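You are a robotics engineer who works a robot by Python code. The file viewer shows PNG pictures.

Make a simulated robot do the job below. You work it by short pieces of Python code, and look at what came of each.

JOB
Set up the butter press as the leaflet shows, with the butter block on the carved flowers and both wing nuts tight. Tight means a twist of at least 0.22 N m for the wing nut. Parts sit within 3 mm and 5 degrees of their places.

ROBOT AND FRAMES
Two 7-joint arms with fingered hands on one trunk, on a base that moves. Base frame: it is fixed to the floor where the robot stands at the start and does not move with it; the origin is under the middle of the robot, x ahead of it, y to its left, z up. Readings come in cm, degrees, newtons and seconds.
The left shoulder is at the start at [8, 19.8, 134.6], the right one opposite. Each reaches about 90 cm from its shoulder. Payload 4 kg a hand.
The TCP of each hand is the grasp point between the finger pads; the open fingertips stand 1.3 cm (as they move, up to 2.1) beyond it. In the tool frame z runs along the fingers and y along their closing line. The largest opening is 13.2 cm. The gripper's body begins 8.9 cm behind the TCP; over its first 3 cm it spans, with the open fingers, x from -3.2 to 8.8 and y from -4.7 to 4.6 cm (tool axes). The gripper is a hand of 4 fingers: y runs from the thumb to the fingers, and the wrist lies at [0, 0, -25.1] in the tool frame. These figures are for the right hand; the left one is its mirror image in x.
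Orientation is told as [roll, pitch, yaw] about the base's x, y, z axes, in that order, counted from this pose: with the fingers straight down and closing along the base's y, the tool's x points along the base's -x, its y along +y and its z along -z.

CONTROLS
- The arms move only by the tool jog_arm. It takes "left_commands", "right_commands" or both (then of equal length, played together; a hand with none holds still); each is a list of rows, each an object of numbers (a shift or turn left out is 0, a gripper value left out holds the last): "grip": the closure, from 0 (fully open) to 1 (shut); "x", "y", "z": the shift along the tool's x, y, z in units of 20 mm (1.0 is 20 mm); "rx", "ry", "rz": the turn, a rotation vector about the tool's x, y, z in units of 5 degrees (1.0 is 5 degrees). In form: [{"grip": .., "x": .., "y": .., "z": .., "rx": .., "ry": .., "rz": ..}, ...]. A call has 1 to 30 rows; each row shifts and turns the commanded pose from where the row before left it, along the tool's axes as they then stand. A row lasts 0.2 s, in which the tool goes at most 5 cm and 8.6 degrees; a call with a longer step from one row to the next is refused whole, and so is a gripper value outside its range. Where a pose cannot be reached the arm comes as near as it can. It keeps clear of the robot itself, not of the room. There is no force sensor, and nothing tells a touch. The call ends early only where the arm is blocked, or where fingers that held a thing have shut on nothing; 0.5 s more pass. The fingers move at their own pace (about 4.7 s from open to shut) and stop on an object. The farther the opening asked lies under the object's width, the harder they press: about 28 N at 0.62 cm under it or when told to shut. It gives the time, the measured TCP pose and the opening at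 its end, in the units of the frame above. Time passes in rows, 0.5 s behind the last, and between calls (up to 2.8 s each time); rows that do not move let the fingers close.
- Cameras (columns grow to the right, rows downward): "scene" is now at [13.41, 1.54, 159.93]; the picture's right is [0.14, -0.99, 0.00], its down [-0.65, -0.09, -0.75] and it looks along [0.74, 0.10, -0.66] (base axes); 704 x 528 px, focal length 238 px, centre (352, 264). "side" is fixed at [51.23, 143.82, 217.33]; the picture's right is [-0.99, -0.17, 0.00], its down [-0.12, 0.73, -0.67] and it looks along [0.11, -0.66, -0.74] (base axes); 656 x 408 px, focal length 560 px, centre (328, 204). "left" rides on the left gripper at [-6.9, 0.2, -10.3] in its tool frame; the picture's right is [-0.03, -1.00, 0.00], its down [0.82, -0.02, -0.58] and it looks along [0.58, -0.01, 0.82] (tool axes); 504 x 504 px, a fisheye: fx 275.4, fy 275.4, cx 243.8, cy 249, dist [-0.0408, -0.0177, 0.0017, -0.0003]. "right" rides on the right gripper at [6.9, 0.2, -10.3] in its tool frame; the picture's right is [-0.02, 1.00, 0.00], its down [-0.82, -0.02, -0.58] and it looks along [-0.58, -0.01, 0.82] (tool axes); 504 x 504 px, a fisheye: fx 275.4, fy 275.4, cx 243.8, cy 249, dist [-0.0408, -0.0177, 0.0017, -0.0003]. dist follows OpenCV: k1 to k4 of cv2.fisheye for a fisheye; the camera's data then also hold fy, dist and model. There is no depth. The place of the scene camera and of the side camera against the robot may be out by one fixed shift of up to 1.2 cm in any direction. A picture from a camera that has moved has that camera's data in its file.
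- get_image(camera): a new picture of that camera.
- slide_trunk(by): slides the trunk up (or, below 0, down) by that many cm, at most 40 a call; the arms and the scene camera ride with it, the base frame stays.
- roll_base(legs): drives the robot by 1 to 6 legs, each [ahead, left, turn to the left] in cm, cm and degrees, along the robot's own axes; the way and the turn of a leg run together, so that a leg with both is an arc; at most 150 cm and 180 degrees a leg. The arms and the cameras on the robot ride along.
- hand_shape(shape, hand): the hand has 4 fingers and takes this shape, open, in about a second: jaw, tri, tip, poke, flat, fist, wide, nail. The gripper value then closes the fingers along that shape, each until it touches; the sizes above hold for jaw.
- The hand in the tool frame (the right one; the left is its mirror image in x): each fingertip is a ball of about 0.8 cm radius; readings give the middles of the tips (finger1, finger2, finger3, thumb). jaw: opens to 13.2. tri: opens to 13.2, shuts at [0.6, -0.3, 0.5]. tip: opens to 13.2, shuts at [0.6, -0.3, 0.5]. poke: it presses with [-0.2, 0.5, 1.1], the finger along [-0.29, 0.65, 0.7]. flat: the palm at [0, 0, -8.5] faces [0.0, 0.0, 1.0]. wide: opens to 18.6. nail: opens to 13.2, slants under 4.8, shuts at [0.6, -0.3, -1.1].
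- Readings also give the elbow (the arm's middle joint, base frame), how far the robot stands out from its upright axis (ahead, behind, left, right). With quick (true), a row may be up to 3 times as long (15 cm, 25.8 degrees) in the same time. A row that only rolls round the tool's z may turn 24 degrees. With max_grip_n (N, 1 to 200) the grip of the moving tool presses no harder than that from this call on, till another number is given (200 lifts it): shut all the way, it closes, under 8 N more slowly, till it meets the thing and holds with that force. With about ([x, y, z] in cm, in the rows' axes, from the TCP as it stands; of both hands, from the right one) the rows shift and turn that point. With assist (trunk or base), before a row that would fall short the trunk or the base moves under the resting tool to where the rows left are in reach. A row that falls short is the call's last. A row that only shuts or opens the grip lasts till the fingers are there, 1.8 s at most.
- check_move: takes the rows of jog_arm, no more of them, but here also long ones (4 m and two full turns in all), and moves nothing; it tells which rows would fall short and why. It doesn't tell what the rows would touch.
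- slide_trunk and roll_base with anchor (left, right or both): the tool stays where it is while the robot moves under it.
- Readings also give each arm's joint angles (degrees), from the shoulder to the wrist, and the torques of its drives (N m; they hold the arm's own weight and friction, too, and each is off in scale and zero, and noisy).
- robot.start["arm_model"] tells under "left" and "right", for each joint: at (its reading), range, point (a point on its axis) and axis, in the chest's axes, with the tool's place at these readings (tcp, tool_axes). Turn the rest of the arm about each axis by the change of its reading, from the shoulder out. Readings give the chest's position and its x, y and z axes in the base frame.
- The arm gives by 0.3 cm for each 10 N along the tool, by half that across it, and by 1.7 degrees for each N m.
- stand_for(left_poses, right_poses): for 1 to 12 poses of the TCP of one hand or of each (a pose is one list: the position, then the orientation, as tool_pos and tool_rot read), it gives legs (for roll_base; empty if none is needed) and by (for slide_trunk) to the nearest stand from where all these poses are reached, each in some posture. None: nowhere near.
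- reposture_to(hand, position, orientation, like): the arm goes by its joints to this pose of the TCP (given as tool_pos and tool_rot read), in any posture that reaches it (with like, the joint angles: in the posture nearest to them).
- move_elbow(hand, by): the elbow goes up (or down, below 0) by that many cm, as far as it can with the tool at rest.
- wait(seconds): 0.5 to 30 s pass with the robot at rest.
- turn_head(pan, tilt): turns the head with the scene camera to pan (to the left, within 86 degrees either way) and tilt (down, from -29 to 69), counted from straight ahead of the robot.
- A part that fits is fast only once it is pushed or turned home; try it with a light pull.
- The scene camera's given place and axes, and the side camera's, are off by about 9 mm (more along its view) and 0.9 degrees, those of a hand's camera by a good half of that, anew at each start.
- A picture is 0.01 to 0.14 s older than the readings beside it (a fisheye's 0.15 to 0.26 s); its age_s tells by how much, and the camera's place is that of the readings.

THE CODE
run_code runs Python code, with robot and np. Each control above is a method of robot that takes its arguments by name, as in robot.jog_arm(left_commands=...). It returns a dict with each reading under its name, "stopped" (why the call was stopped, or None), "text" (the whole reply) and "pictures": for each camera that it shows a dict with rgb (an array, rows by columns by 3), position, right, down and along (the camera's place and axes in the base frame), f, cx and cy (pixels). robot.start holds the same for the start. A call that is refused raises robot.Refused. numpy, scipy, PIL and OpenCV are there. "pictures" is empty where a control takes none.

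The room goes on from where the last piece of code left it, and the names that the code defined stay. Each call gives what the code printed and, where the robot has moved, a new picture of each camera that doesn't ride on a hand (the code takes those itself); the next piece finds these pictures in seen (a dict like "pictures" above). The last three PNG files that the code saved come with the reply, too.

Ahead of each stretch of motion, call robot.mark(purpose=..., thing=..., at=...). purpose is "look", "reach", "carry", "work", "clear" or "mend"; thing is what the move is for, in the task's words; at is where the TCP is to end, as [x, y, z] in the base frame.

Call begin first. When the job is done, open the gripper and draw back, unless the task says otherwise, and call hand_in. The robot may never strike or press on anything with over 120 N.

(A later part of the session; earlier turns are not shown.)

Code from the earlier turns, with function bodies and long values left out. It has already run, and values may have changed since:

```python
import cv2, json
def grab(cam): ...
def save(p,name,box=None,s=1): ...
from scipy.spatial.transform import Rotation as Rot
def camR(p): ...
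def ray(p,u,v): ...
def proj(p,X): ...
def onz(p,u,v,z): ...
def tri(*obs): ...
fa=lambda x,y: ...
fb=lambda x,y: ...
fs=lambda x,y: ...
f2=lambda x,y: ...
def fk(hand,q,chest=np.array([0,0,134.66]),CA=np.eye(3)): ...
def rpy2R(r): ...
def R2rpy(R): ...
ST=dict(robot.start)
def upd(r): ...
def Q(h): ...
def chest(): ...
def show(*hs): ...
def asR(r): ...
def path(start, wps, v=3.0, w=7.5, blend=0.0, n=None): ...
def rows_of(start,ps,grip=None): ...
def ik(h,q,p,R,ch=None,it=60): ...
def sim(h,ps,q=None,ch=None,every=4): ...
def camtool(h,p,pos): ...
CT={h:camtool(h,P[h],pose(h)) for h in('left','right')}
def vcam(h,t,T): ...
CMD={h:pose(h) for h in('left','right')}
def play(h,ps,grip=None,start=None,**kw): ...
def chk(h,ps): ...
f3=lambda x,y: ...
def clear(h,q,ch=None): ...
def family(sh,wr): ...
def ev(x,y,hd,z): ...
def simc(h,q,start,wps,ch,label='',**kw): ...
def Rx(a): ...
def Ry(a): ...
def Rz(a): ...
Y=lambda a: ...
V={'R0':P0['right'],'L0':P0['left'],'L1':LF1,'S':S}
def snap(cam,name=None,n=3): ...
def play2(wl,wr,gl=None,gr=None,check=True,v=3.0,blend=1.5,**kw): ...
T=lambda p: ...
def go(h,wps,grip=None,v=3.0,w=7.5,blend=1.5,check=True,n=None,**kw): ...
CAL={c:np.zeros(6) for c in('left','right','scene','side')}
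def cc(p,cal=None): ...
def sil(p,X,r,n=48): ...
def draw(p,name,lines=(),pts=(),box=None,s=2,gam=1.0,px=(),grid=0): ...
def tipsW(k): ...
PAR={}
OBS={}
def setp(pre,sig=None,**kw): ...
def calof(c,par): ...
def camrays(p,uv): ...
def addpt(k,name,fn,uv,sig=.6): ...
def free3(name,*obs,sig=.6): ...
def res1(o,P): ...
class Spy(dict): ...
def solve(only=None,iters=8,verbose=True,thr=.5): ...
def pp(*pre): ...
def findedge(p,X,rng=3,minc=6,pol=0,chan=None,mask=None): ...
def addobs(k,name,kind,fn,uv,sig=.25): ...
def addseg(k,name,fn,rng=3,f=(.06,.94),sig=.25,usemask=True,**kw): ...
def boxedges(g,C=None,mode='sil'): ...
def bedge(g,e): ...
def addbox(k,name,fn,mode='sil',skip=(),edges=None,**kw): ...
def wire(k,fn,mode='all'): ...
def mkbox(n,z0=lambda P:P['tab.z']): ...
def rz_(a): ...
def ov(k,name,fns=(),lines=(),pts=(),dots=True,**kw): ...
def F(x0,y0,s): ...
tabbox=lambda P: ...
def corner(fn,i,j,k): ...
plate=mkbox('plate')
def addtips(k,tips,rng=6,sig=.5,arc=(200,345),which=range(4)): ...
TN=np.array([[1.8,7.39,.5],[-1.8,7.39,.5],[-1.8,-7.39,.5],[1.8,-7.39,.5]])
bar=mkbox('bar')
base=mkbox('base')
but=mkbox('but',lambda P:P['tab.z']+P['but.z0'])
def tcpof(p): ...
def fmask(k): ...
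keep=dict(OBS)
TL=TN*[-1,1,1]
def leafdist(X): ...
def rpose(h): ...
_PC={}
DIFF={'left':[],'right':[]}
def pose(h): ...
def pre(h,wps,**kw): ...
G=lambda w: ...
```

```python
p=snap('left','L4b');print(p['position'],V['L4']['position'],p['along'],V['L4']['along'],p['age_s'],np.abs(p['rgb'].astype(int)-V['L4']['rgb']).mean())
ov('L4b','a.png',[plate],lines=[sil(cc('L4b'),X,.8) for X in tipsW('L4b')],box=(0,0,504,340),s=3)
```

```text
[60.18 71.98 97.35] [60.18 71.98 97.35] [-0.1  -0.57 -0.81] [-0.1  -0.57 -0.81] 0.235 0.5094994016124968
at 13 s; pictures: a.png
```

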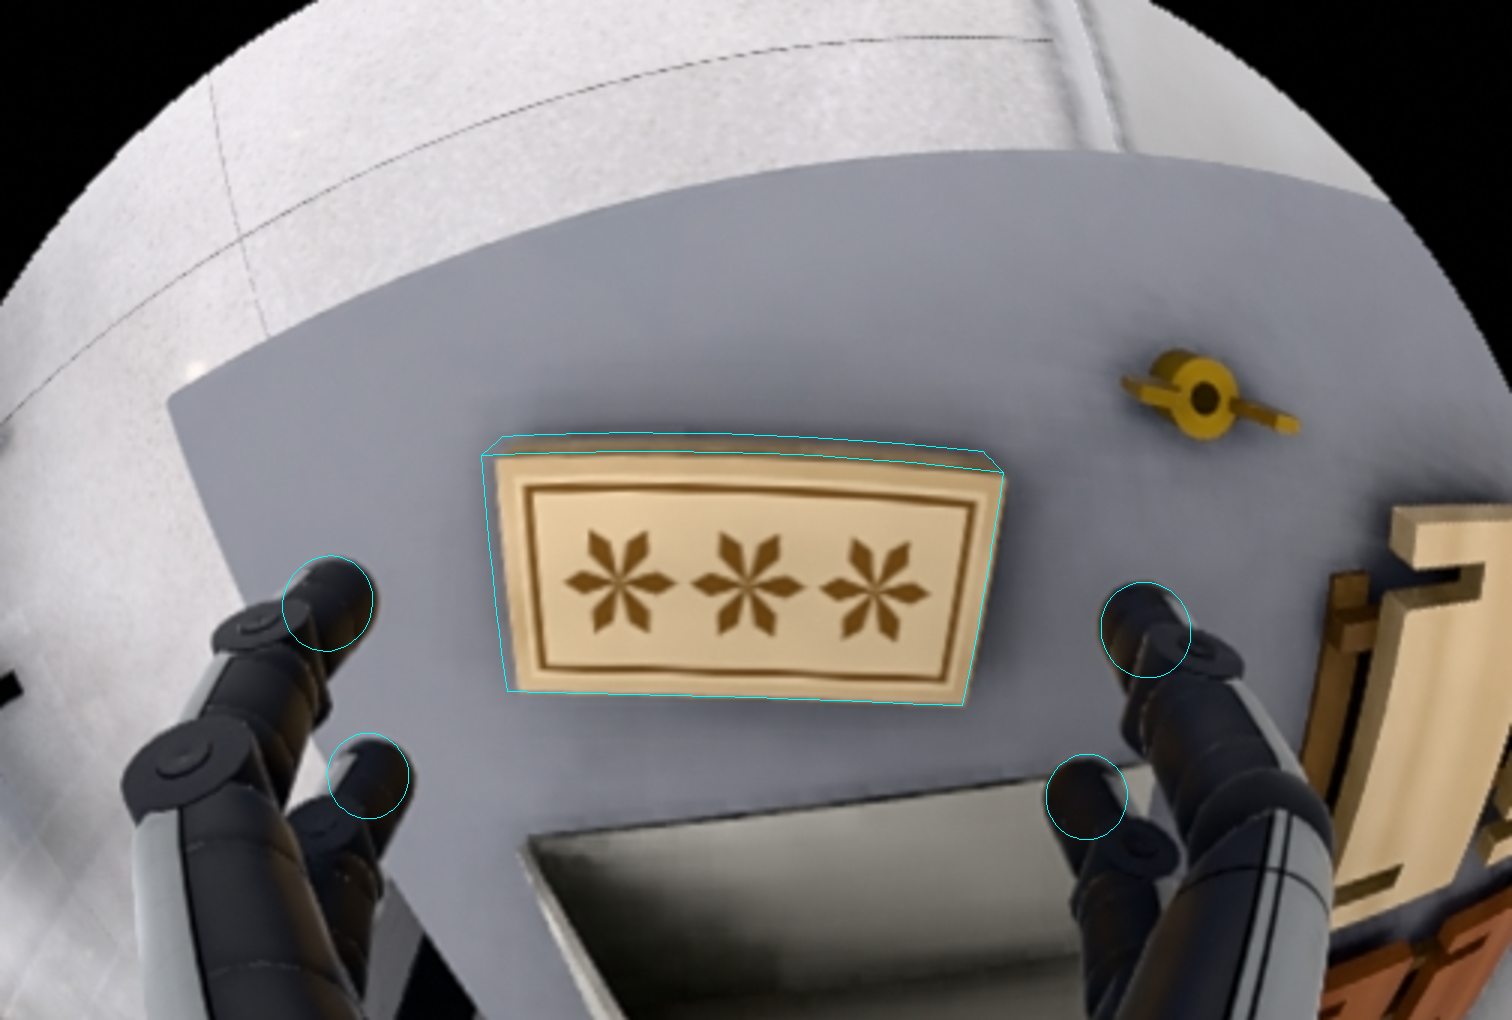

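```python
A=[grab('left') for i in range(5)]
print([(a['age_s'],np.abs(a['rgb'][140:240,160:340].astype(int)-V['L4']['rgb'][140:240,160:340]).mean().round(2)) for a in A])
upd(robot.wait(seconds=.5))
p=snap('left','L4b');print(p['position'],V['L4']['position'],p['along'].tolist(),V['L4']['along'].tolist(),p['age_s'],np.abs(p['rgb'].astype(int)-V['L4']['rgb'])[140:240,160:340].mean());show('left')
```

```text
[(0.235, np.float64(10.35)), (0.235, np.float64(7.79)), (0.235, np.float64(6.93)), (0.235, np.float64(4.78)), (0.235, np.float64(3.76))]
[60.13 71.94 97.4 ] [60.18 71.98 97.35] [-0.1031, -0.5691, -0.8157] [-0.1044, -0.5701, -0.8149] 0.246 19.23137037037037
left [58.96, 65.13, 86.92] [0.3, 0.0, 78.3] w 12.11 q [68.9, -42.6, 53.8, 80.9, 36.8, -112.6, 145.6] el [43.5, 38.56, 114.61] 
   tq [-0.29, 2.19, 9.44, 6.48, 0.02, 0.0, -0.1] tips [[-1.83, 6.78, 0.63], [1.75, 6.8, 0.62], [1.76, -6.71, 0.63], [-1.83, -6.83, 0.55]]
t 14.0 chest [34.71, 24.4, 142.78] base [34.82, 24.39, -9.6]
at 14 s; pictures: scene, side
```

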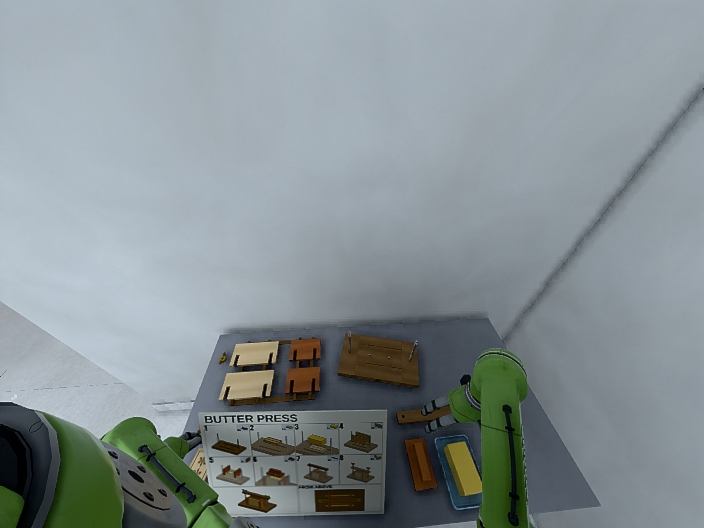

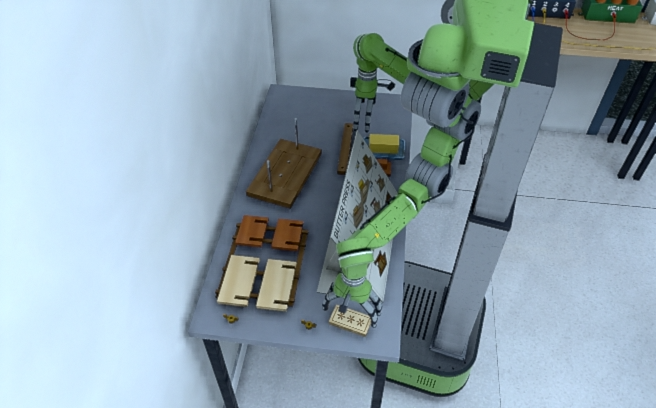

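```python
V['L4']=V.pop('L4b')
def vpar(k,s1=.035,s2=.05):
    if V[k]['cam'] in('left','right','scene'): setp('v_'+k,**{str(i):(0,s1 if i<3 else s2) for i in range(6)})
for k in V:vpar(k)
vpar('L1',.3,.7);vpar('R1',.15,.1);vpar('L3',.08,.1);vpar('R3',.08,.1)
def calv(k,P):
    c=calof(V[k]['cam'],P)
    return c+calof('v_'+k,P) if ('v_%s.0'%k) in P else c
def cc(k):
    p=V[k];c=calv(k,PAR);M=camR(p);q=dict(p);q['position']=p['position']+M@c[:3]
    q['right'],q['down'],q['along']=(M@Rot.from_rotvec(np.radians(c[3:])).as_matrix()).T;return q
def res1(o,P):
    p=V[o['k']];c=calof(p['cam'],P) if o.get('held') else calv(o['k'],P);M=camR(p);C=p['position']+M@c[:3]
    d=o['d']@(M@cv2.Rodrigues(np.radians(c[3:]))[0]).T;g=o['fn'](P)
    if o['kind']=='pt':
        u=g-C;u=u/np.linalg.norm(u);return (u-d[0]/np.linalg.norm(d[0]))*p['f']
    if o['kind']=='seg':
        n=np.cross(g[0]-C,g[1]-C);return d@n/np.linalg.norm(n)*p['f']
    if o['kind']=='sph':
        u=g[0]-C;D=np.linalg.norm(u);return (np.arcsin(np.linalg.norm(np.cross(d,u/D),axis=1))-np.arcsin(g[1]/D))*p['f']
    if o['kind']=='cyl':
        a=(g[1]-g[0])/np.linalg.norm(g[1]-g[0]);n=np.cross(d,a);s=np.linalg.norm(n,axis=1);n/=s[:,None];D=np.linalg.norm(np.cross(g[0]-C,a))
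        return (np.abs(n@(g[0]-C))-g[2])/D*s*p['f']
    if o['kind']=='cir':
        X0,n,r=g;t=((X0-C)@n)/(d@n);X=C+d*t[:,None];return (np.linalg.norm(X-X0,axis=1)-r)/t*p['f']
for k,o in OBS.items():
    o.pop('use',None)
    if k[1].startswith('tip'):o['held']=True
_snap=snap
def snap(cam,name,n=3):
    for i in range(4):grab(cam)
    p=_snap(cam,name,n);vpar(name);return p
def play(h,ps,grip=None,start=None,rest=2,**kw):
    rows=rows_of(start or pose(h),ps,grip)+[{'x':0.}]*rest
    for i in range(0,len(rows),30):
        r=upd(robot.jog_arm(**{h+'_commands':rows[i:i+30]},**kw))
        if r['stopped']: break
    CMD[h]=ps[-1]
    p,R=pose(h);print(h,'err',(p-ps[-1][0]).round(2),np.degrees(Rot.from_matrix(R@ps[-1][1].T).as_rotvec()).round(2))
    return r
addbox('L4','plate',plate,rng=3,mode='all',minc=4,skip=[(0,1,0),(2,0,1),(2,1,1)]);addbox('L4','tab',tabbox,edges=[(1,0,1)],f=(.8,.995),rng=3);addbox('L4','tab',tabbox,edges=[(0,1,1)],f=(.01,.6),rng=4)
solve(thr=.7,iters=5)
addbox('L4','plate',plate,rng=1.5,mode='all',minc=4);solve(thr=.7,iters=5)
pp('left','right','tab','tip','plate','bar','base','but','v_L0','v_L3','v_L4','v_R3')
ov('L4','a.png',[plate,tabbox],lines=[sil(cc('L4'),X,.8) for X in tipsW('L4')],box=(0,0,504,340),s=3)
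```

```text
n 216 med res 0.15 bad: [(('L0', 'tabc01'), 1.0), (('R2', 'base(1, 0, 0)'), 2.0)]
n 220 med res 0.15 bad: [(('L0', 'tabc01'), 1.0), (('L3', 'tabc01'), 0.8), (('R2', 'base(1, 0, 0)'), 2.0)]
left 0=0.06(0.03) 1=0.11(0.03) 2=-0.28(0.03) 3=0.18(0.11) 4=-0.37(0.09) 5=-0.39(0.05)
right 0=-0.04(0.03) 1=-0.16(0.03) 2=0.22(0.04) 3=0.28(0.08) 4=-0.15(0.09) 5=0.41(0.05)
tab z=79.82(0.07) x0=47.70(0.04) y1=71.29(0.06) y0=-42.38(0.14) x1=105.56(0.21) a=2.34(0.04) t=2.72(0.04)
tip r=0.80(0.02)
plate x=58.96(0.03) y=64.86(0.04) a=-11.77(0.11) L=10.80(0.04) W=5.76(0.03) H=1.64(0.04)
bar x=71.18(0.07) y=-4.41(0.06) a=93.23(0.09) L=25.62(0.04) W=3.19(0.02) H=1.74(0.02)
base x=89.91(0.09) y=11.90(0.07) a=79.21(0.12) L=27.95(0.06) W=15.96(0.06) H=2.46(0.05)
but x=57.71(0.05) y=-6.90(0.05) a=6.37(0.11) L=10.18(0.04) W=5.29(0.01) H=4.26(0.04) z0=0.62(0.04)
v_L0 0=-0.00(0.03) 1=0.00(0.03) 2=0.00(0.03) 3=-0.00(0.05) 4=0.01(0.05) 5=-0.01(0.04)
v_L3 0=-0.04(0.05) 1=0.13(0.05) 2=0.03(0.05) 3=-0.15(0.08) 4=-0.07(0.08) 5=0.05(0.08)
v_L4 0=-0.01(0.03) 1=-0.02(0.03) 2=-0.03(0.03) 3=0.02(0.05) 4=-0.01(0.05) 5=-0.02(0.05)
v_R3 0=-0.14(0.05) 1=-0.14(0.05) 2=0.05(0.04) 3=-0.06(0.07) 4=-0.05(0.06) 5=-0.04(0.06)
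at 14 s; pictures: a.png
```

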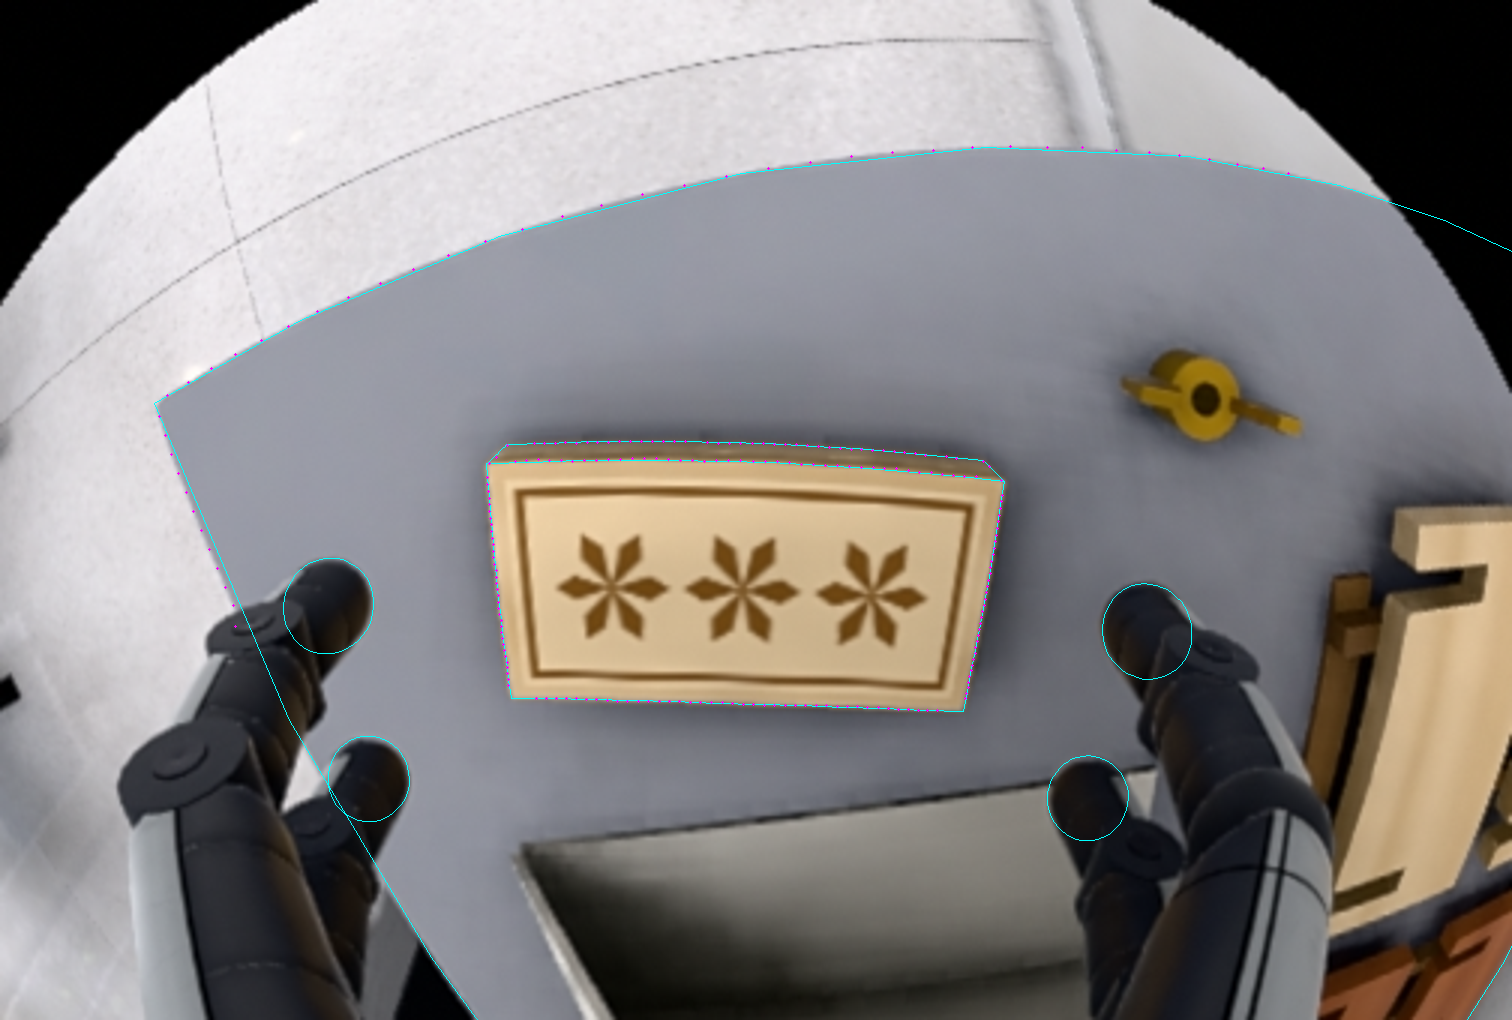

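```python
snap('right','R4');vpar('R3',.3,.2);vpar('L3',.25,.2);vpar('C2',.03,.03)
for rng in(3,2):
    for k in('R4',):
        addbox(k,'bar',bar,rng=rng,mode='all');addbox(k,'base',base,rng=rng);addbox(k,'but',but,rng=rng)
    solve(thr=.7,iters=4)
pp('left','right','tab','plate','bar','base','but')
tz=PAR['tab.z'];tg=[PAR['plate.x'],PAR['plate.y'],tz+1.75]
robot.mark(purpose='reach',thing='carved plate',at=tg)
go('left',[(tg,Y(90+PAR['plate.a']))],v=1.5,rest=0)
def grip(h,g,n=None,rows=1,rest=0):
    kw={} if n is None else {'max_grip_n':n}
    r=upd(robot.jog_arm(**{h+'_commands':[{'grip':float(g)}]*rows+[{'x':0.}]*rest},**kw));show(h);return r
grip('left',1,22,rest=2)
snap('left','L5');ov('L5','a.png',[plate],lines=[sil(cc('L5'),X,.8) for X in tipsW('L5')],box=(0,60,504,400),s=3)
```

```text
n 237 med res 0.17 bad: [(('L0', 'tabc01'), 1.0), (('L3', 'tabc01'), 0.8), (('R2', 'base(1, 0, 0)'), 2.0), (('R4', 'base(2, 0, 0)'), 0.7)]
n 237 med res 0.16 bad: [(('L0', 'tabc01'), 1.0), (('L3', 'tabc01'), 0.8), (('R2', 'base(1, 0, 0)'), 2.0)]
left 0=0.05(0.03) 1=0.12(0.03) 2=-0.29(0.03) 3=0.25(0.11) 4=-0.34(0.09) 5=-0.39(0.05)
right 0=-0.02(0.03) 1=-0.16(0.03) 2=0.22(0.04) 3=0.26(0.07) 4=-0.20(0.08) 5=0.37(0.05)
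tab z=79.83(0.06) x0=47.71(0.03) y1=71.28(0.06) y0=-42.42(0.13) x1=105.61(0.20) a=2.34(0.04) t=2.72(0.04)
plate x=58.96(0.03) y=64.84(0.05) a=-11.78(0.11) L=10.80(0.04) W=5.76(0.03) H=1.64(0.04)
bar x=71.16(0.05) y=-4.44(0.05) a=93.21(0.08) L=25.59(0.04) W=3.18(0.02) H=1.75(0.02)
base x=89.93(0.07) y=11.85(0.06) a=79.13(0.11) L=27.95(0.06) W=15.99(0.06) H=2.44(0.05)
but x=57.76(0.04) y=-6.91(0.04) a=6.24(0.09) L=10.28(0.02) W=5.29(0.01) H=4.20(0.04) z0=0.62(0.04)
left err [ 0.09 -0.07 -0.01] [0.05 0.14 0.14]
left [59.0, 64.83, 81.67] [0.2, 0.0, 78.3] w 10.26 q [68.5, -37.4, 46.5, 75.1, 31.4, -101.4, 140.6] el [43.61, 38.83, 113.4] 
   tq [-0.34, 2.79, 9.0, 6.27, 0.01, -0.02, -0.08] tips [[-1.86, 5.92, 0.57], [1.79, 5.94, 0.51], [1.8, -5.85, 0.56], [-1.75, -5.92, 0.66]]
t 16.9 chest [34.71, 24.4, 142.78] base [34.82, 24.39, -9.6]
at 17 s; pictures: scene, side, a.png
```

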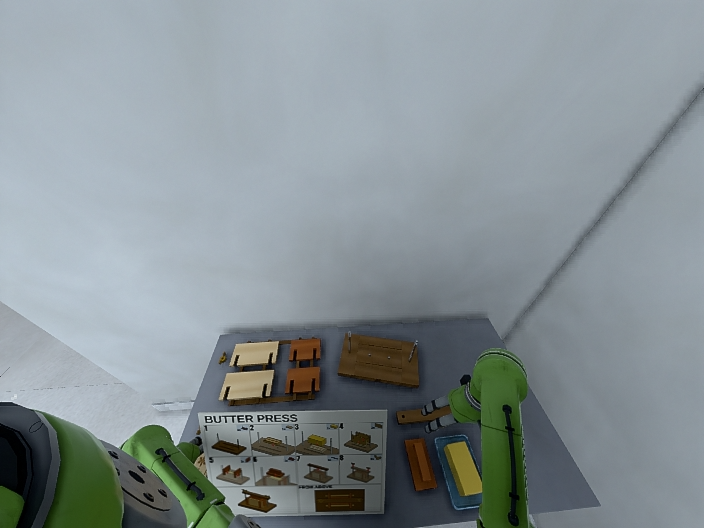

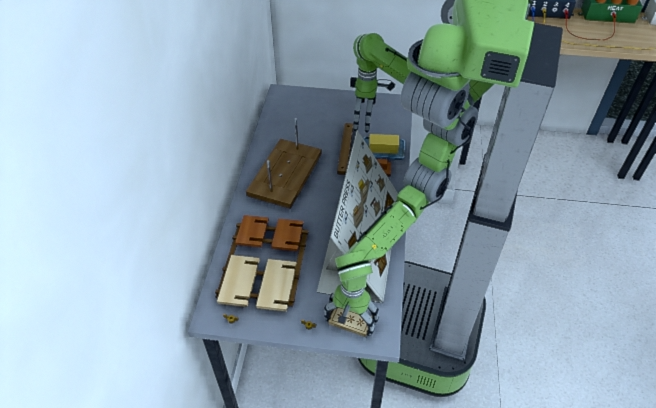

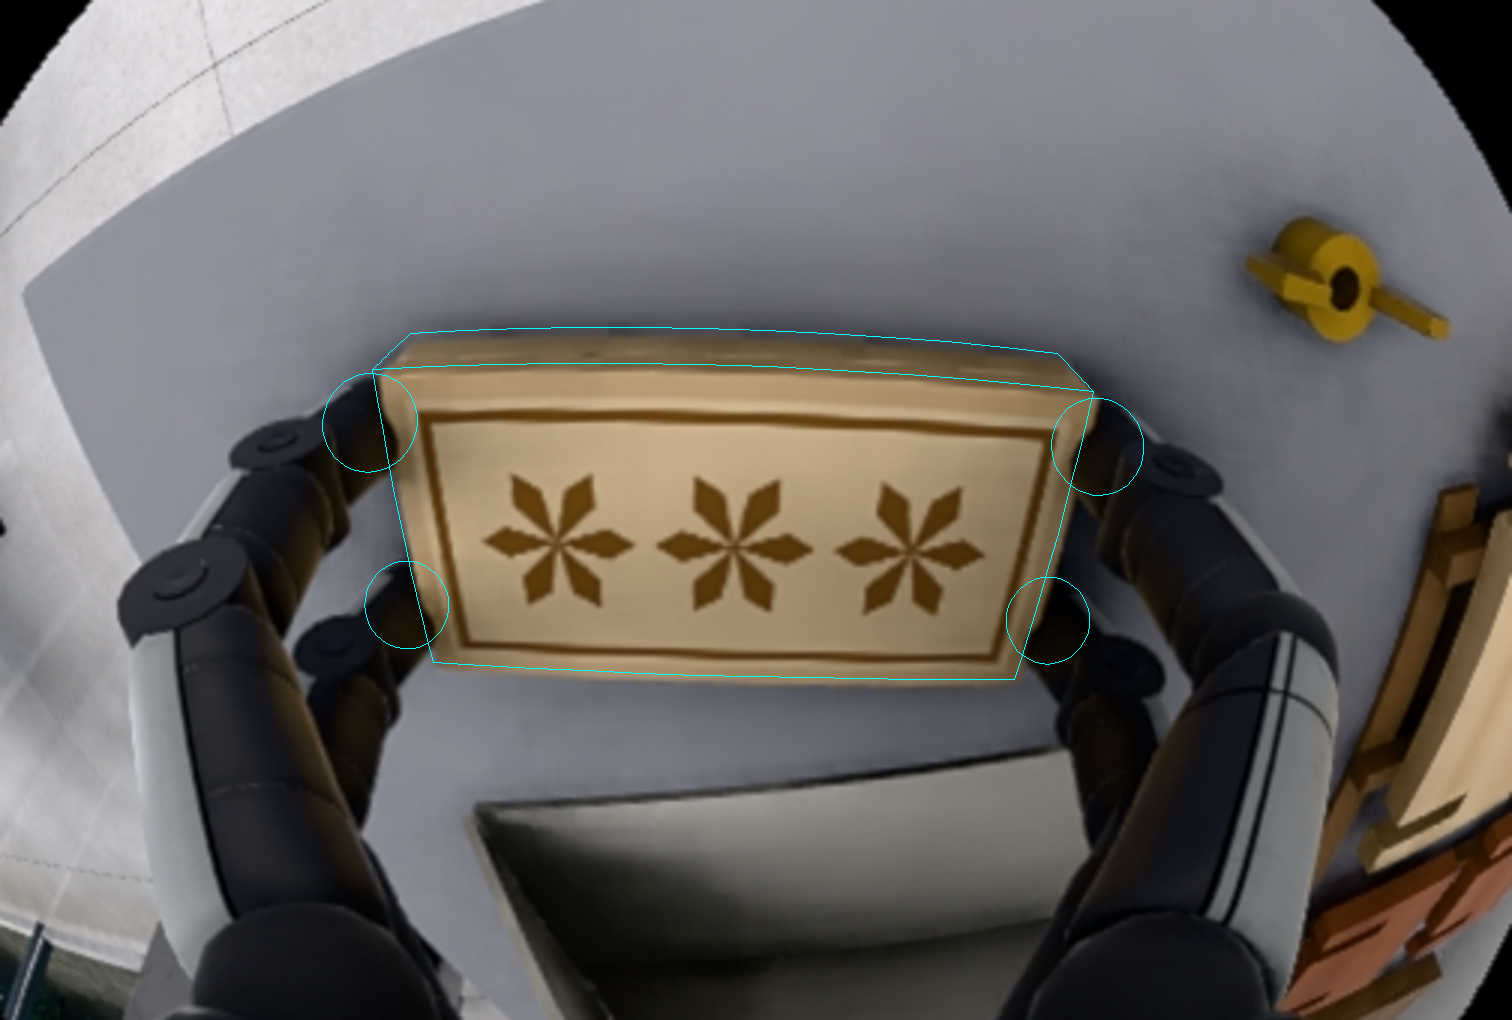

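```python
bx,by,ba=PAR['base.x'],PAR['base.y'],PAR['base.a']
w=[([59.2,65.5,88],Y(78.3),2.),([62,67.5,98],Y(78.3)),([76,67,102],Y(70)),([86,48,102],Y(25)),([bx,24,102],Y(ba-90)),([bx,by,101],Y(ba-90))]
q,s=pre('left',w,blend=1.5);simc('left',q,s,[([bx,by,84],Y(ba-90))],chest())
print(chk('left',path(pose('left'),w,v=3.5,blend=1.5)))
```

```text
left         31 q [ -25.   22.   48.   30.   43. -123.  157.] maxerr 0.01 minclear 2.2 end 11.7 el [ 65.  29. 125.]
             6 q [-25.  40.  10.  22.  25. -86. 139.] maxerr 0.00 minclear 6.6 end 6.6 el [ 67.  28. 122.]
every row is in reach
left fingertips at the last pose, as now bent (base frame): [[92.5, 17.2, 100.6], [88.9, 17.9, 100.6], [86.7, 6.4, 100.7], [90.2, 5.7, 100.7]]
at 17 s; pictures: scene, side
```

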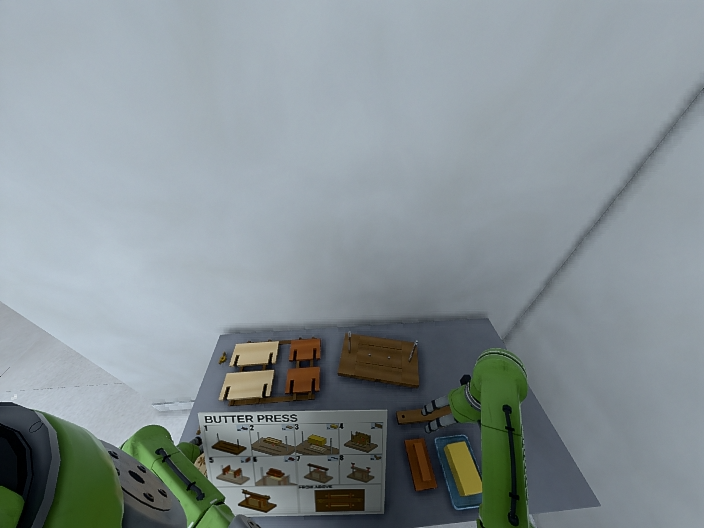

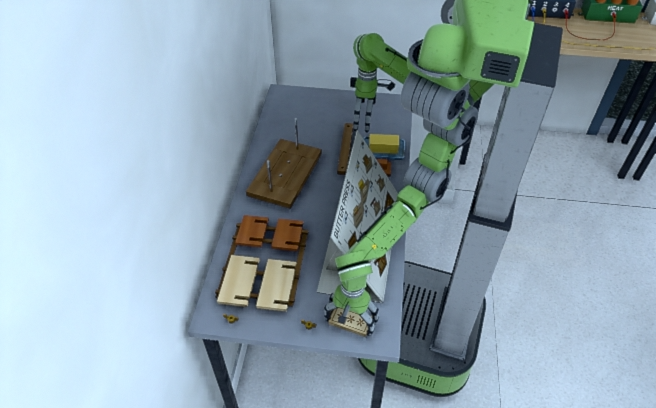

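```python
robot.mark(purpose='carry',thing='carved plate',at=[bx,by,84.1])
go('left',w,v=3.6);show('left')
snap('left','L6');snap('right','R5')
ov('L6','a.png',[base],box=(0,0,504,340),s=3);ov('R5','b.png',[base],box=(200,200,504,460),s=4,gam=.7)
```

```text
STOPPED: stopped in row 7 (left hand): the held thing left the tool; the commanded pose is now the measured one
left err [-27.07  55.23  -4.32] [ 0.19 -0.   88.19]
left [62.92, 67.18, 96.83] [0.1, -0.1, 77.3] w 5.27 q [64.3, -42.3, 69.9, 78.1, 49.6, -133.9, 161.9] el [45.41, 42.15, 117.11] 
   tq [0.15, 4.4, 11.13, 6.17, 0.06, -0.04, -0.1] tips [[-1.81, 2.04, 0.49], [1.73, 2.1, 0.45], [1.78, -2.16, 0.56], [-1.79, -4.56, 0.58]]
t 18.6 chest [34.75, 24.43, 142.79] base [34.82, 24.39, -9.6]
at 19 s; pictures: scene, side, a.png, b.png
```

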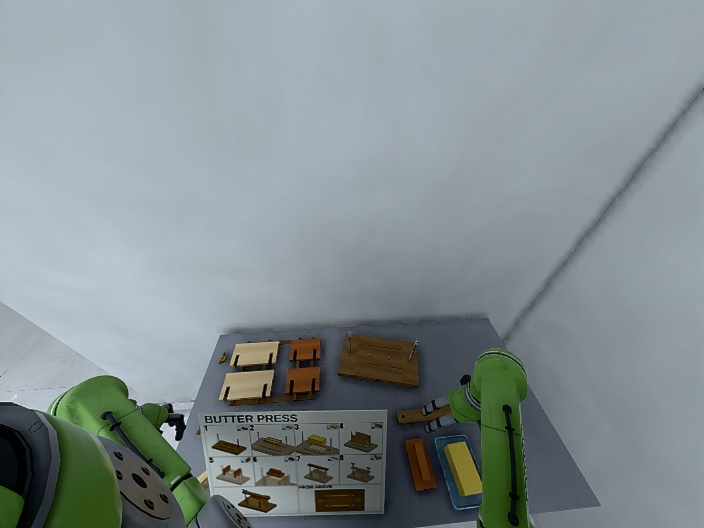

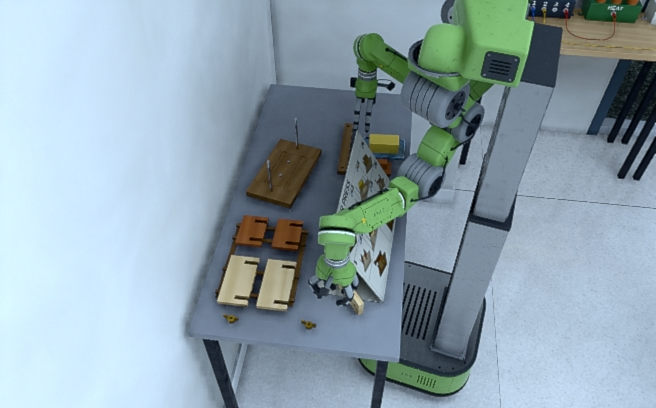

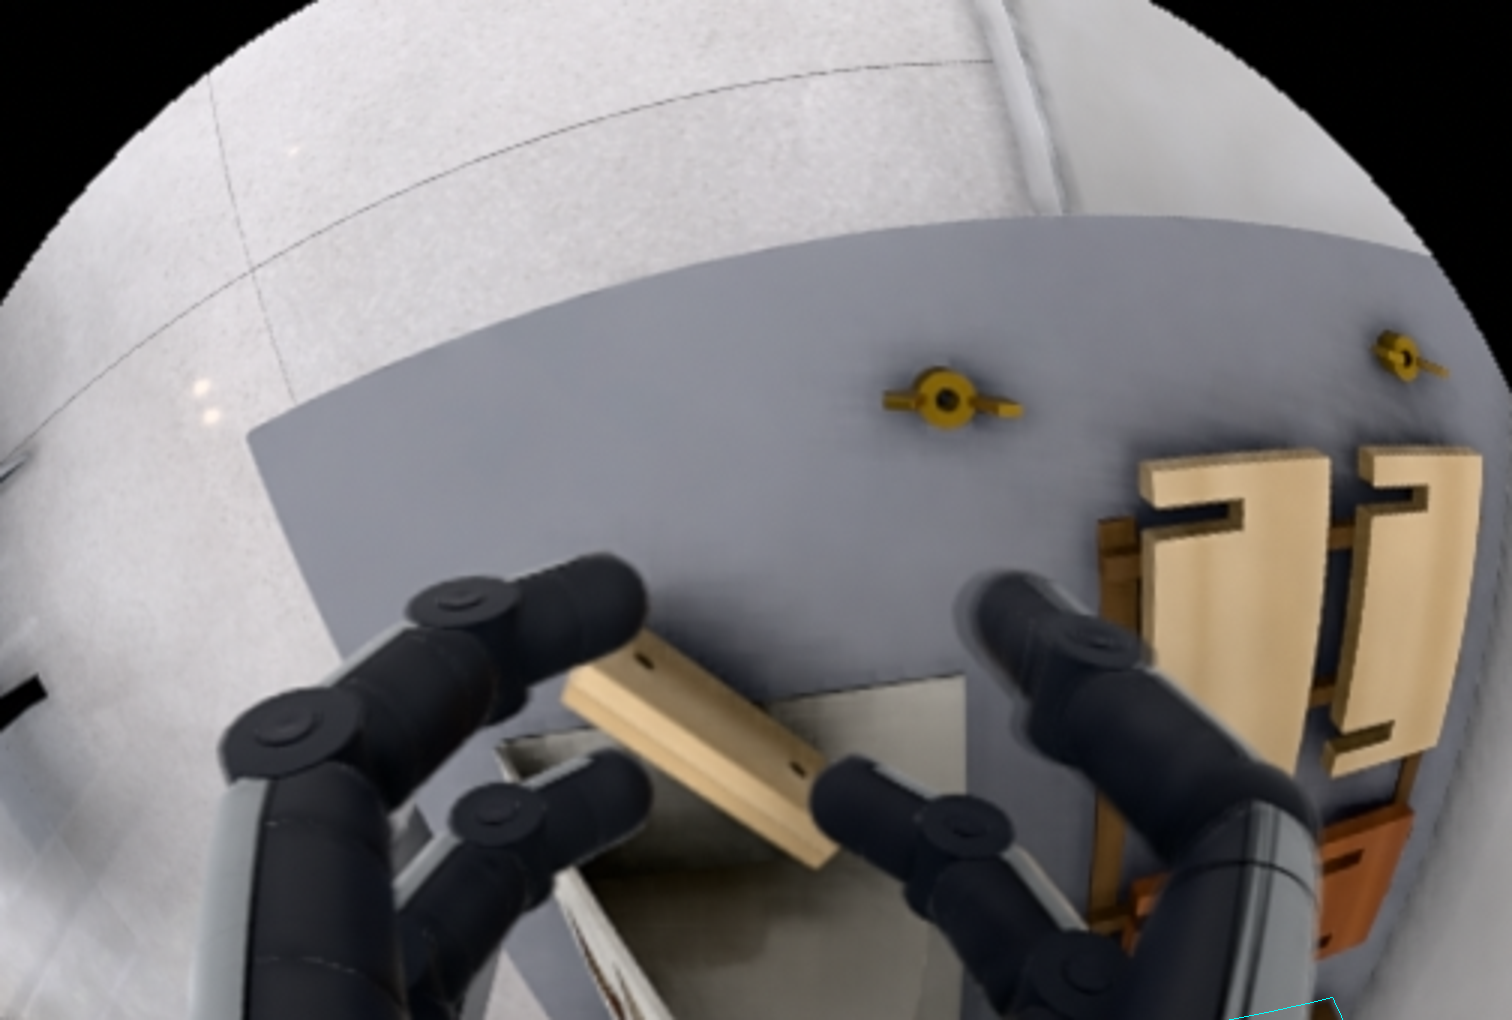

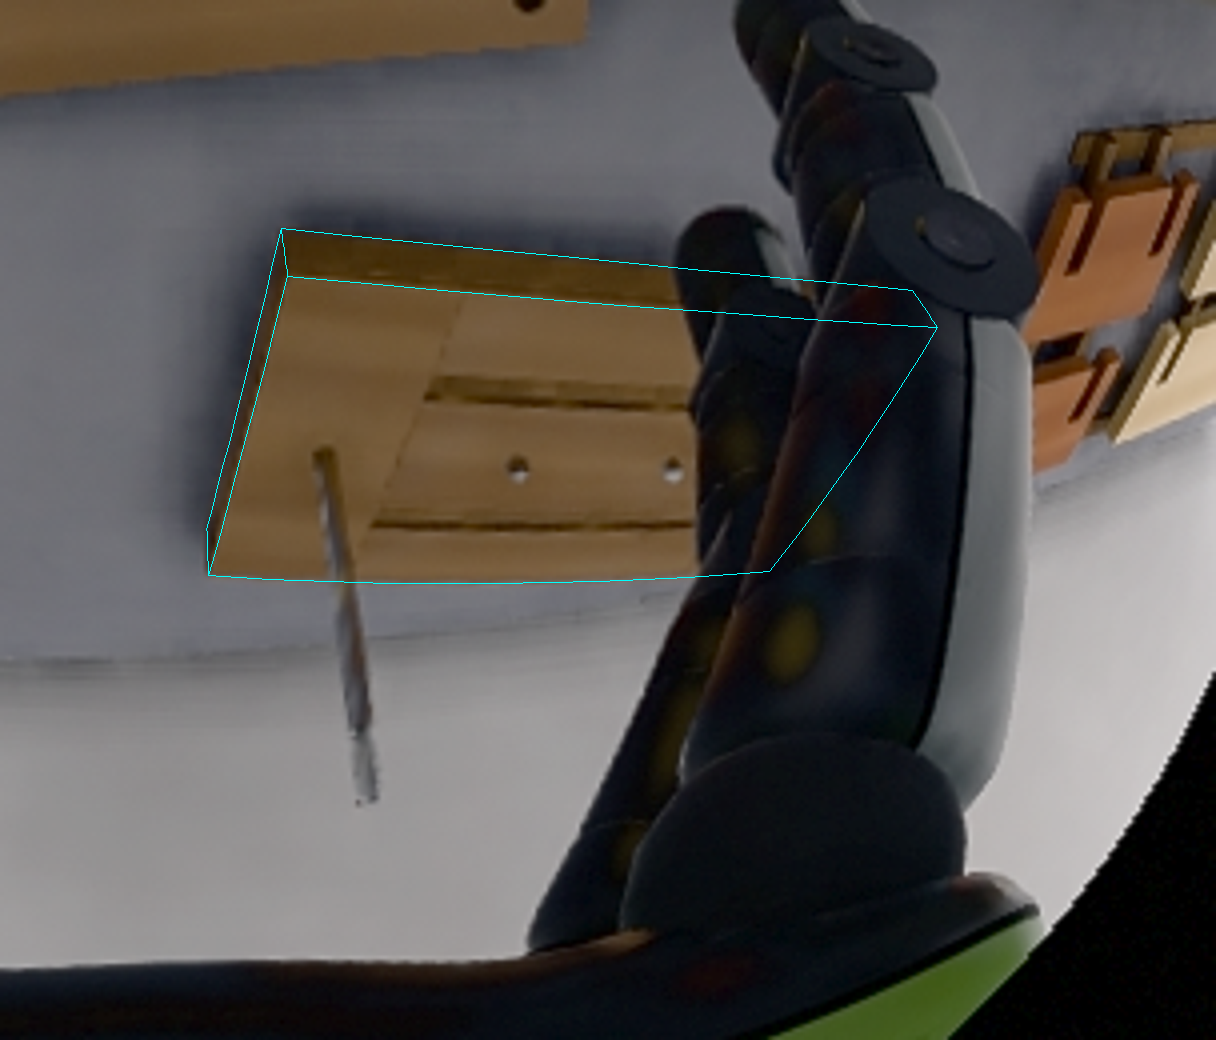

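```python
robot.mark(purpose='mend',thing='carved plate',at=[62.9,67.2,96.8])
grip('left',G(9),200,rest=2)
snap('left','L7');snap('side','S3')
ov('L7','a.png',[],box=(0,60,504,400),s=3);draw(V['S3'],'b.png',box=(290,240,410,350),s=8)
```

```text
left [62.87, 67.19, 96.81] [0.1, -0.1, 77.3] w 8.87 q [64.4, -42.2, 69.8, 78.1, 49.6, -133.8, 161.8] el [45.41, 42.15, 117.11] 
   tq [-0.26, 4.18, 11.02, 6.4, 0.0, 0.03, -0.1] tips [[-1.7, 5.24, 0.59], [1.76, 5.31, 0.59], [1.81, -5.3, 0.58], [-1.8, -5.28, 0.57]]
t 20.7 chest [34.72, 24.41, 142.8] base [34.82, 24.39, -9.6]
at 21 s; pictures: scene, side, a.png, b.png
```

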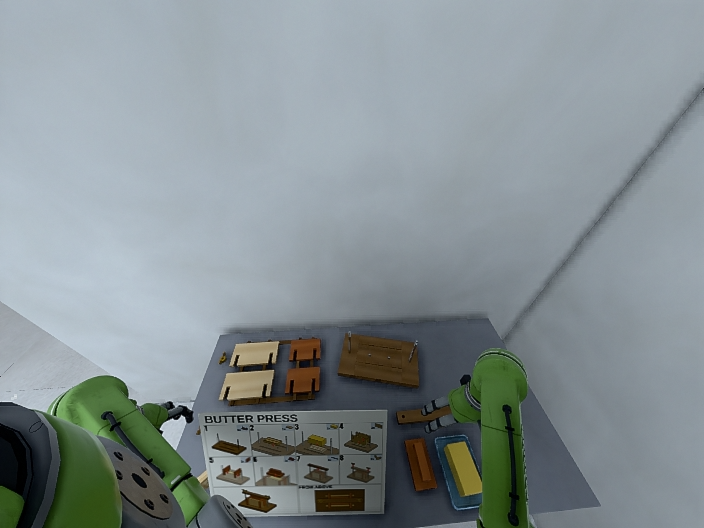

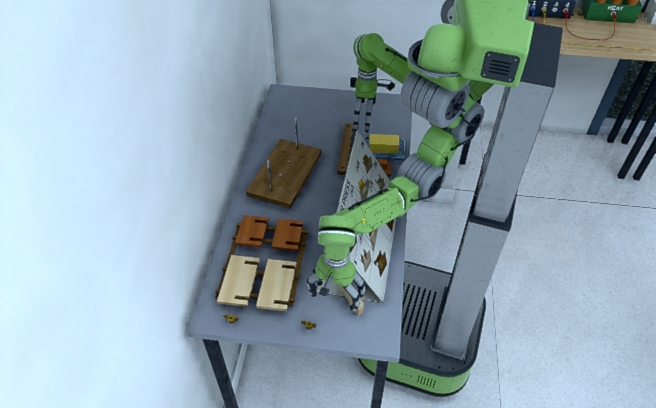

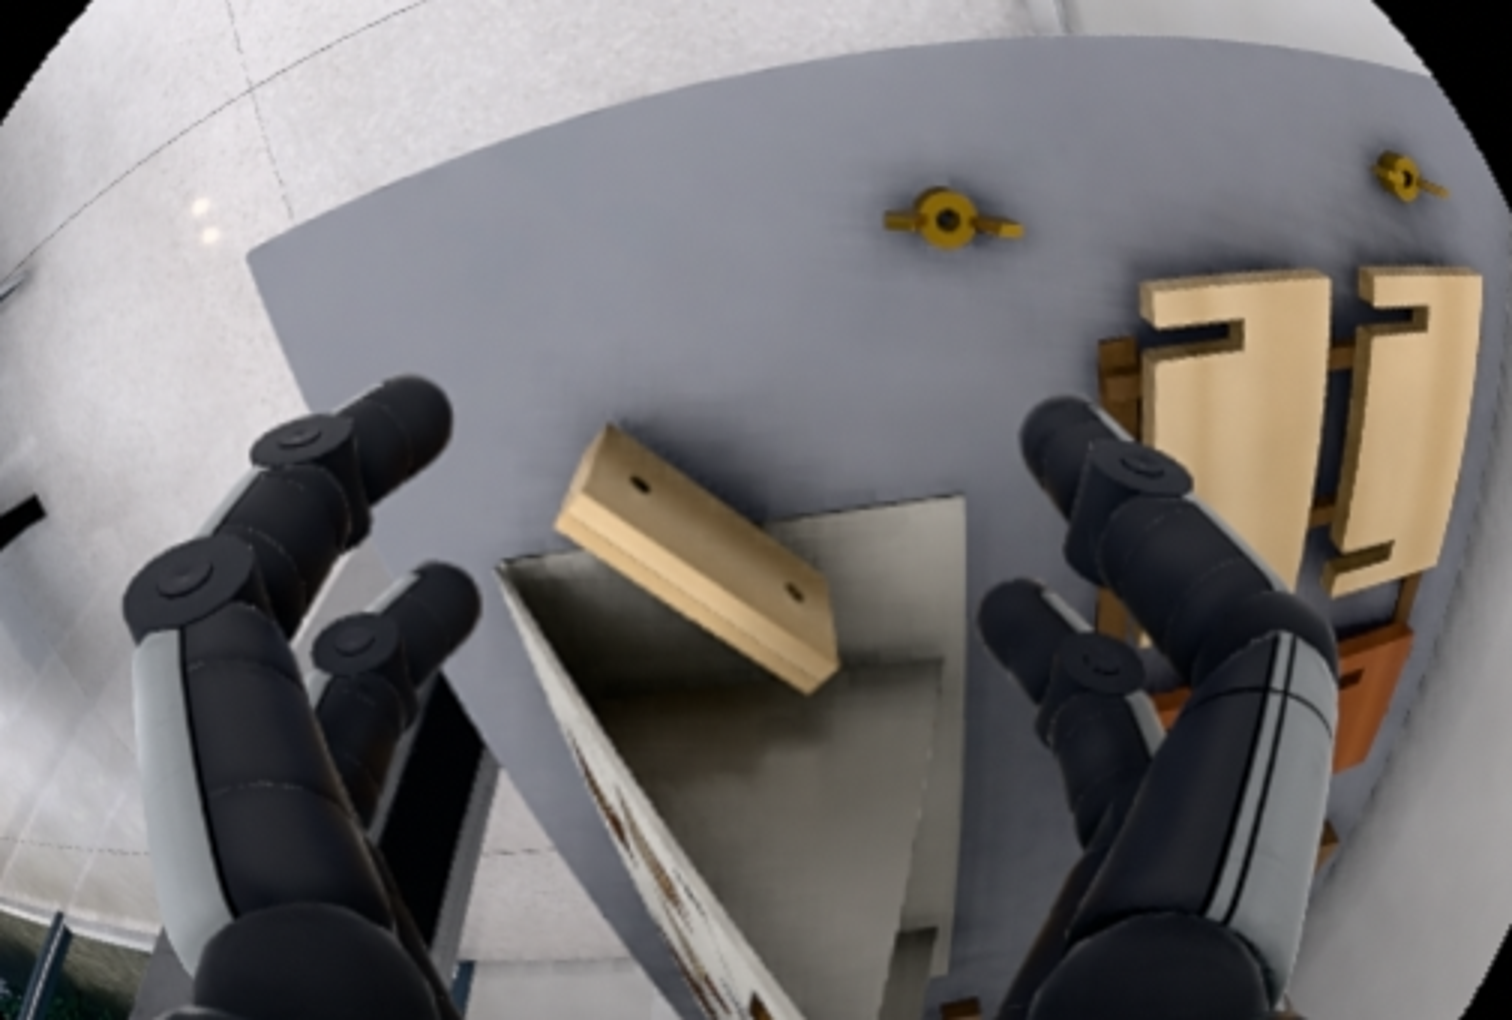

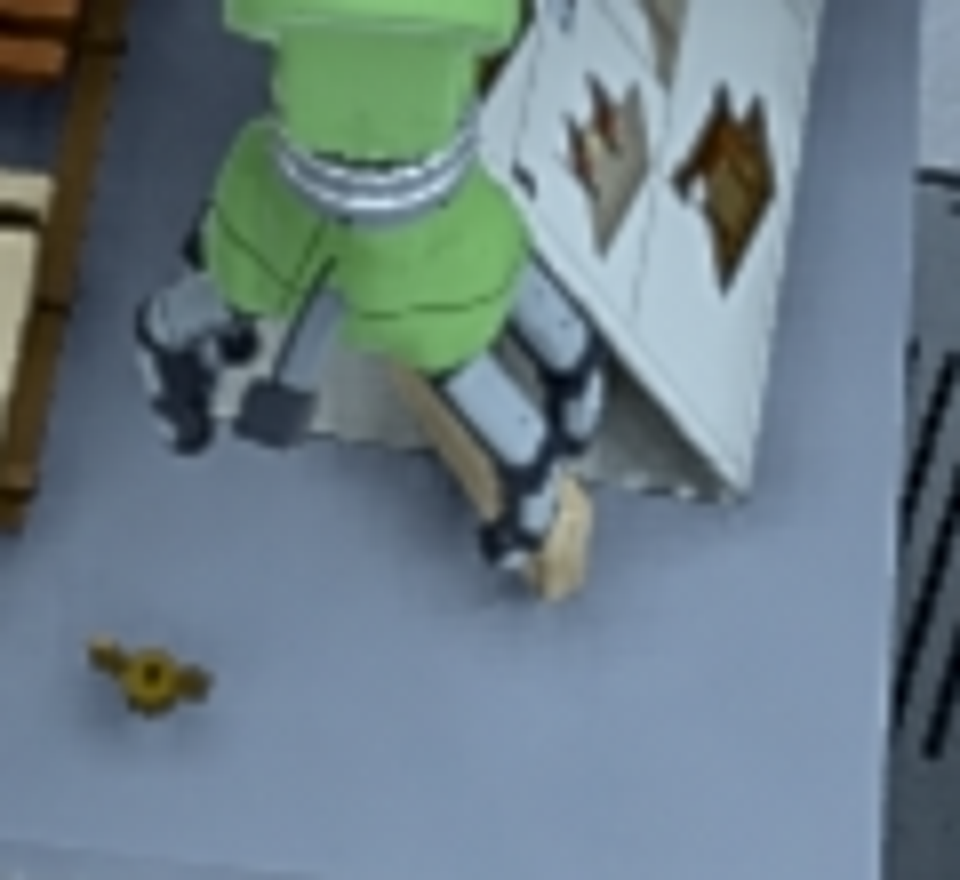

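```python
l7=F(0,60,3)
setp('pe',x=59,y=57,a=-50,z=(0.15,.15),r=(0,3),p=(0,3))
def pe(P):
    R=rz_(P['pe.a'])@Ry(P['pe.p'])@Rx(90+P['pe.r'])
    return np.array([P['pe.x'],P['pe.y'],P['tab.z']+P['pe.z']+P['plate.W']/2]),R,np.array([-P['plate.L']/2,-P['plate.W']/2,-P['plate.H']/2]),np.array([P['plate.L']/2,P['plate.W']/2,P['plate.H']/2])
for ijk,uv in {(0,0,0):(611,424),(0,1,0):(571,495),(0,1,1):(554,525),(1,1,0):(842,666),(1,1,1):(808,695),(1,0,0):(826,573)}.items():
    addpt('L7','pe%s'%(ijk,),corner(pe,*ijk),l7(*uv),1.)
solve(['pe']);addbox('L7','pe',pe,rng=2,mode='all',minc=4)
addbox('L7','tab',tabbox,edges=[(1,0,1)],f=(.8,.995),rng=3);addbox('L7','tab',tabbox,edges=[(0,1,1)],f=(.01,.6),rng=3)
setp('hole',a=-3.5,b=3.5,ya=0,yb=0)
addpt('L7','ha',lambda P:pe(P)[0]+pe(P)[1]@[P['hole.a'],P['hole.ya'],-P['plate.H']/2],l7(641,484));addpt('L7','hb',lambda P:pe(P)[0]+pe(P)[1]@[P['hole.b'],P['hole.yb'],-P['plate.H']/2],l7(795,592))
solve(['pe','hole','v_L7']);pp('pe','hole','plate')
print([corner(pe,*i)(PAR) for i in[(0,0,0),(0,1,0),(0,1,1),(1,1,0),(1,1,1)]])
print('leaflet foot corners',onz(cc('L7'),*l7(963,495),80.1),onz(cc('L7'),*l7(497,566),80.1),'before',onz(cc('L3'),*f2(718,419),80.1),onz(cc('L3'),*f2(424,460),80.1))
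print('strut',onz(cc('L7'),*l7(944,660),80.1))
ov('L7','a.png',[pe],box=(150,170,330,310),s=7)
```

```text
n 6 med res 0.36 bad: [(('L7', 'pe(0, 1, 0)'), 0.8)]
n 14 med res 0.10 bad: []
pe x=60.00(0.03) y=57.93(0.03) a=-50.09(0.20) z=0.20(0.05) r=-1.93(0.23) p=-2.32(0.23)
hole a=-3.51(0.07) b=3.51(0.10) ya=-0.03(0.15) yb=-0.09(0.16)
plate x=58.96(0.03) y=64.84(0.05) a=-11.78(0.11) L=10.80(0.04) W=5.76(0.03) H=1.64(0.04)
[array([57.17, 62.44, 79.79]), array([57.17, 62.75, 85.54]), array([55.91, 61.7 , 85.59]), array([64.09, 54.47, 85.98]), array([62.83, 53.42, 86.03])]
leaflet foot corners [69.93 57.05 80.1 ] [50.78 57.25 80.1 ] before [70.   56.99 80.1 ] [50.62 56.96 80.1 ]
strut [68.79 48.57 80.1 ]
at 21 s; pictures: a.png
```

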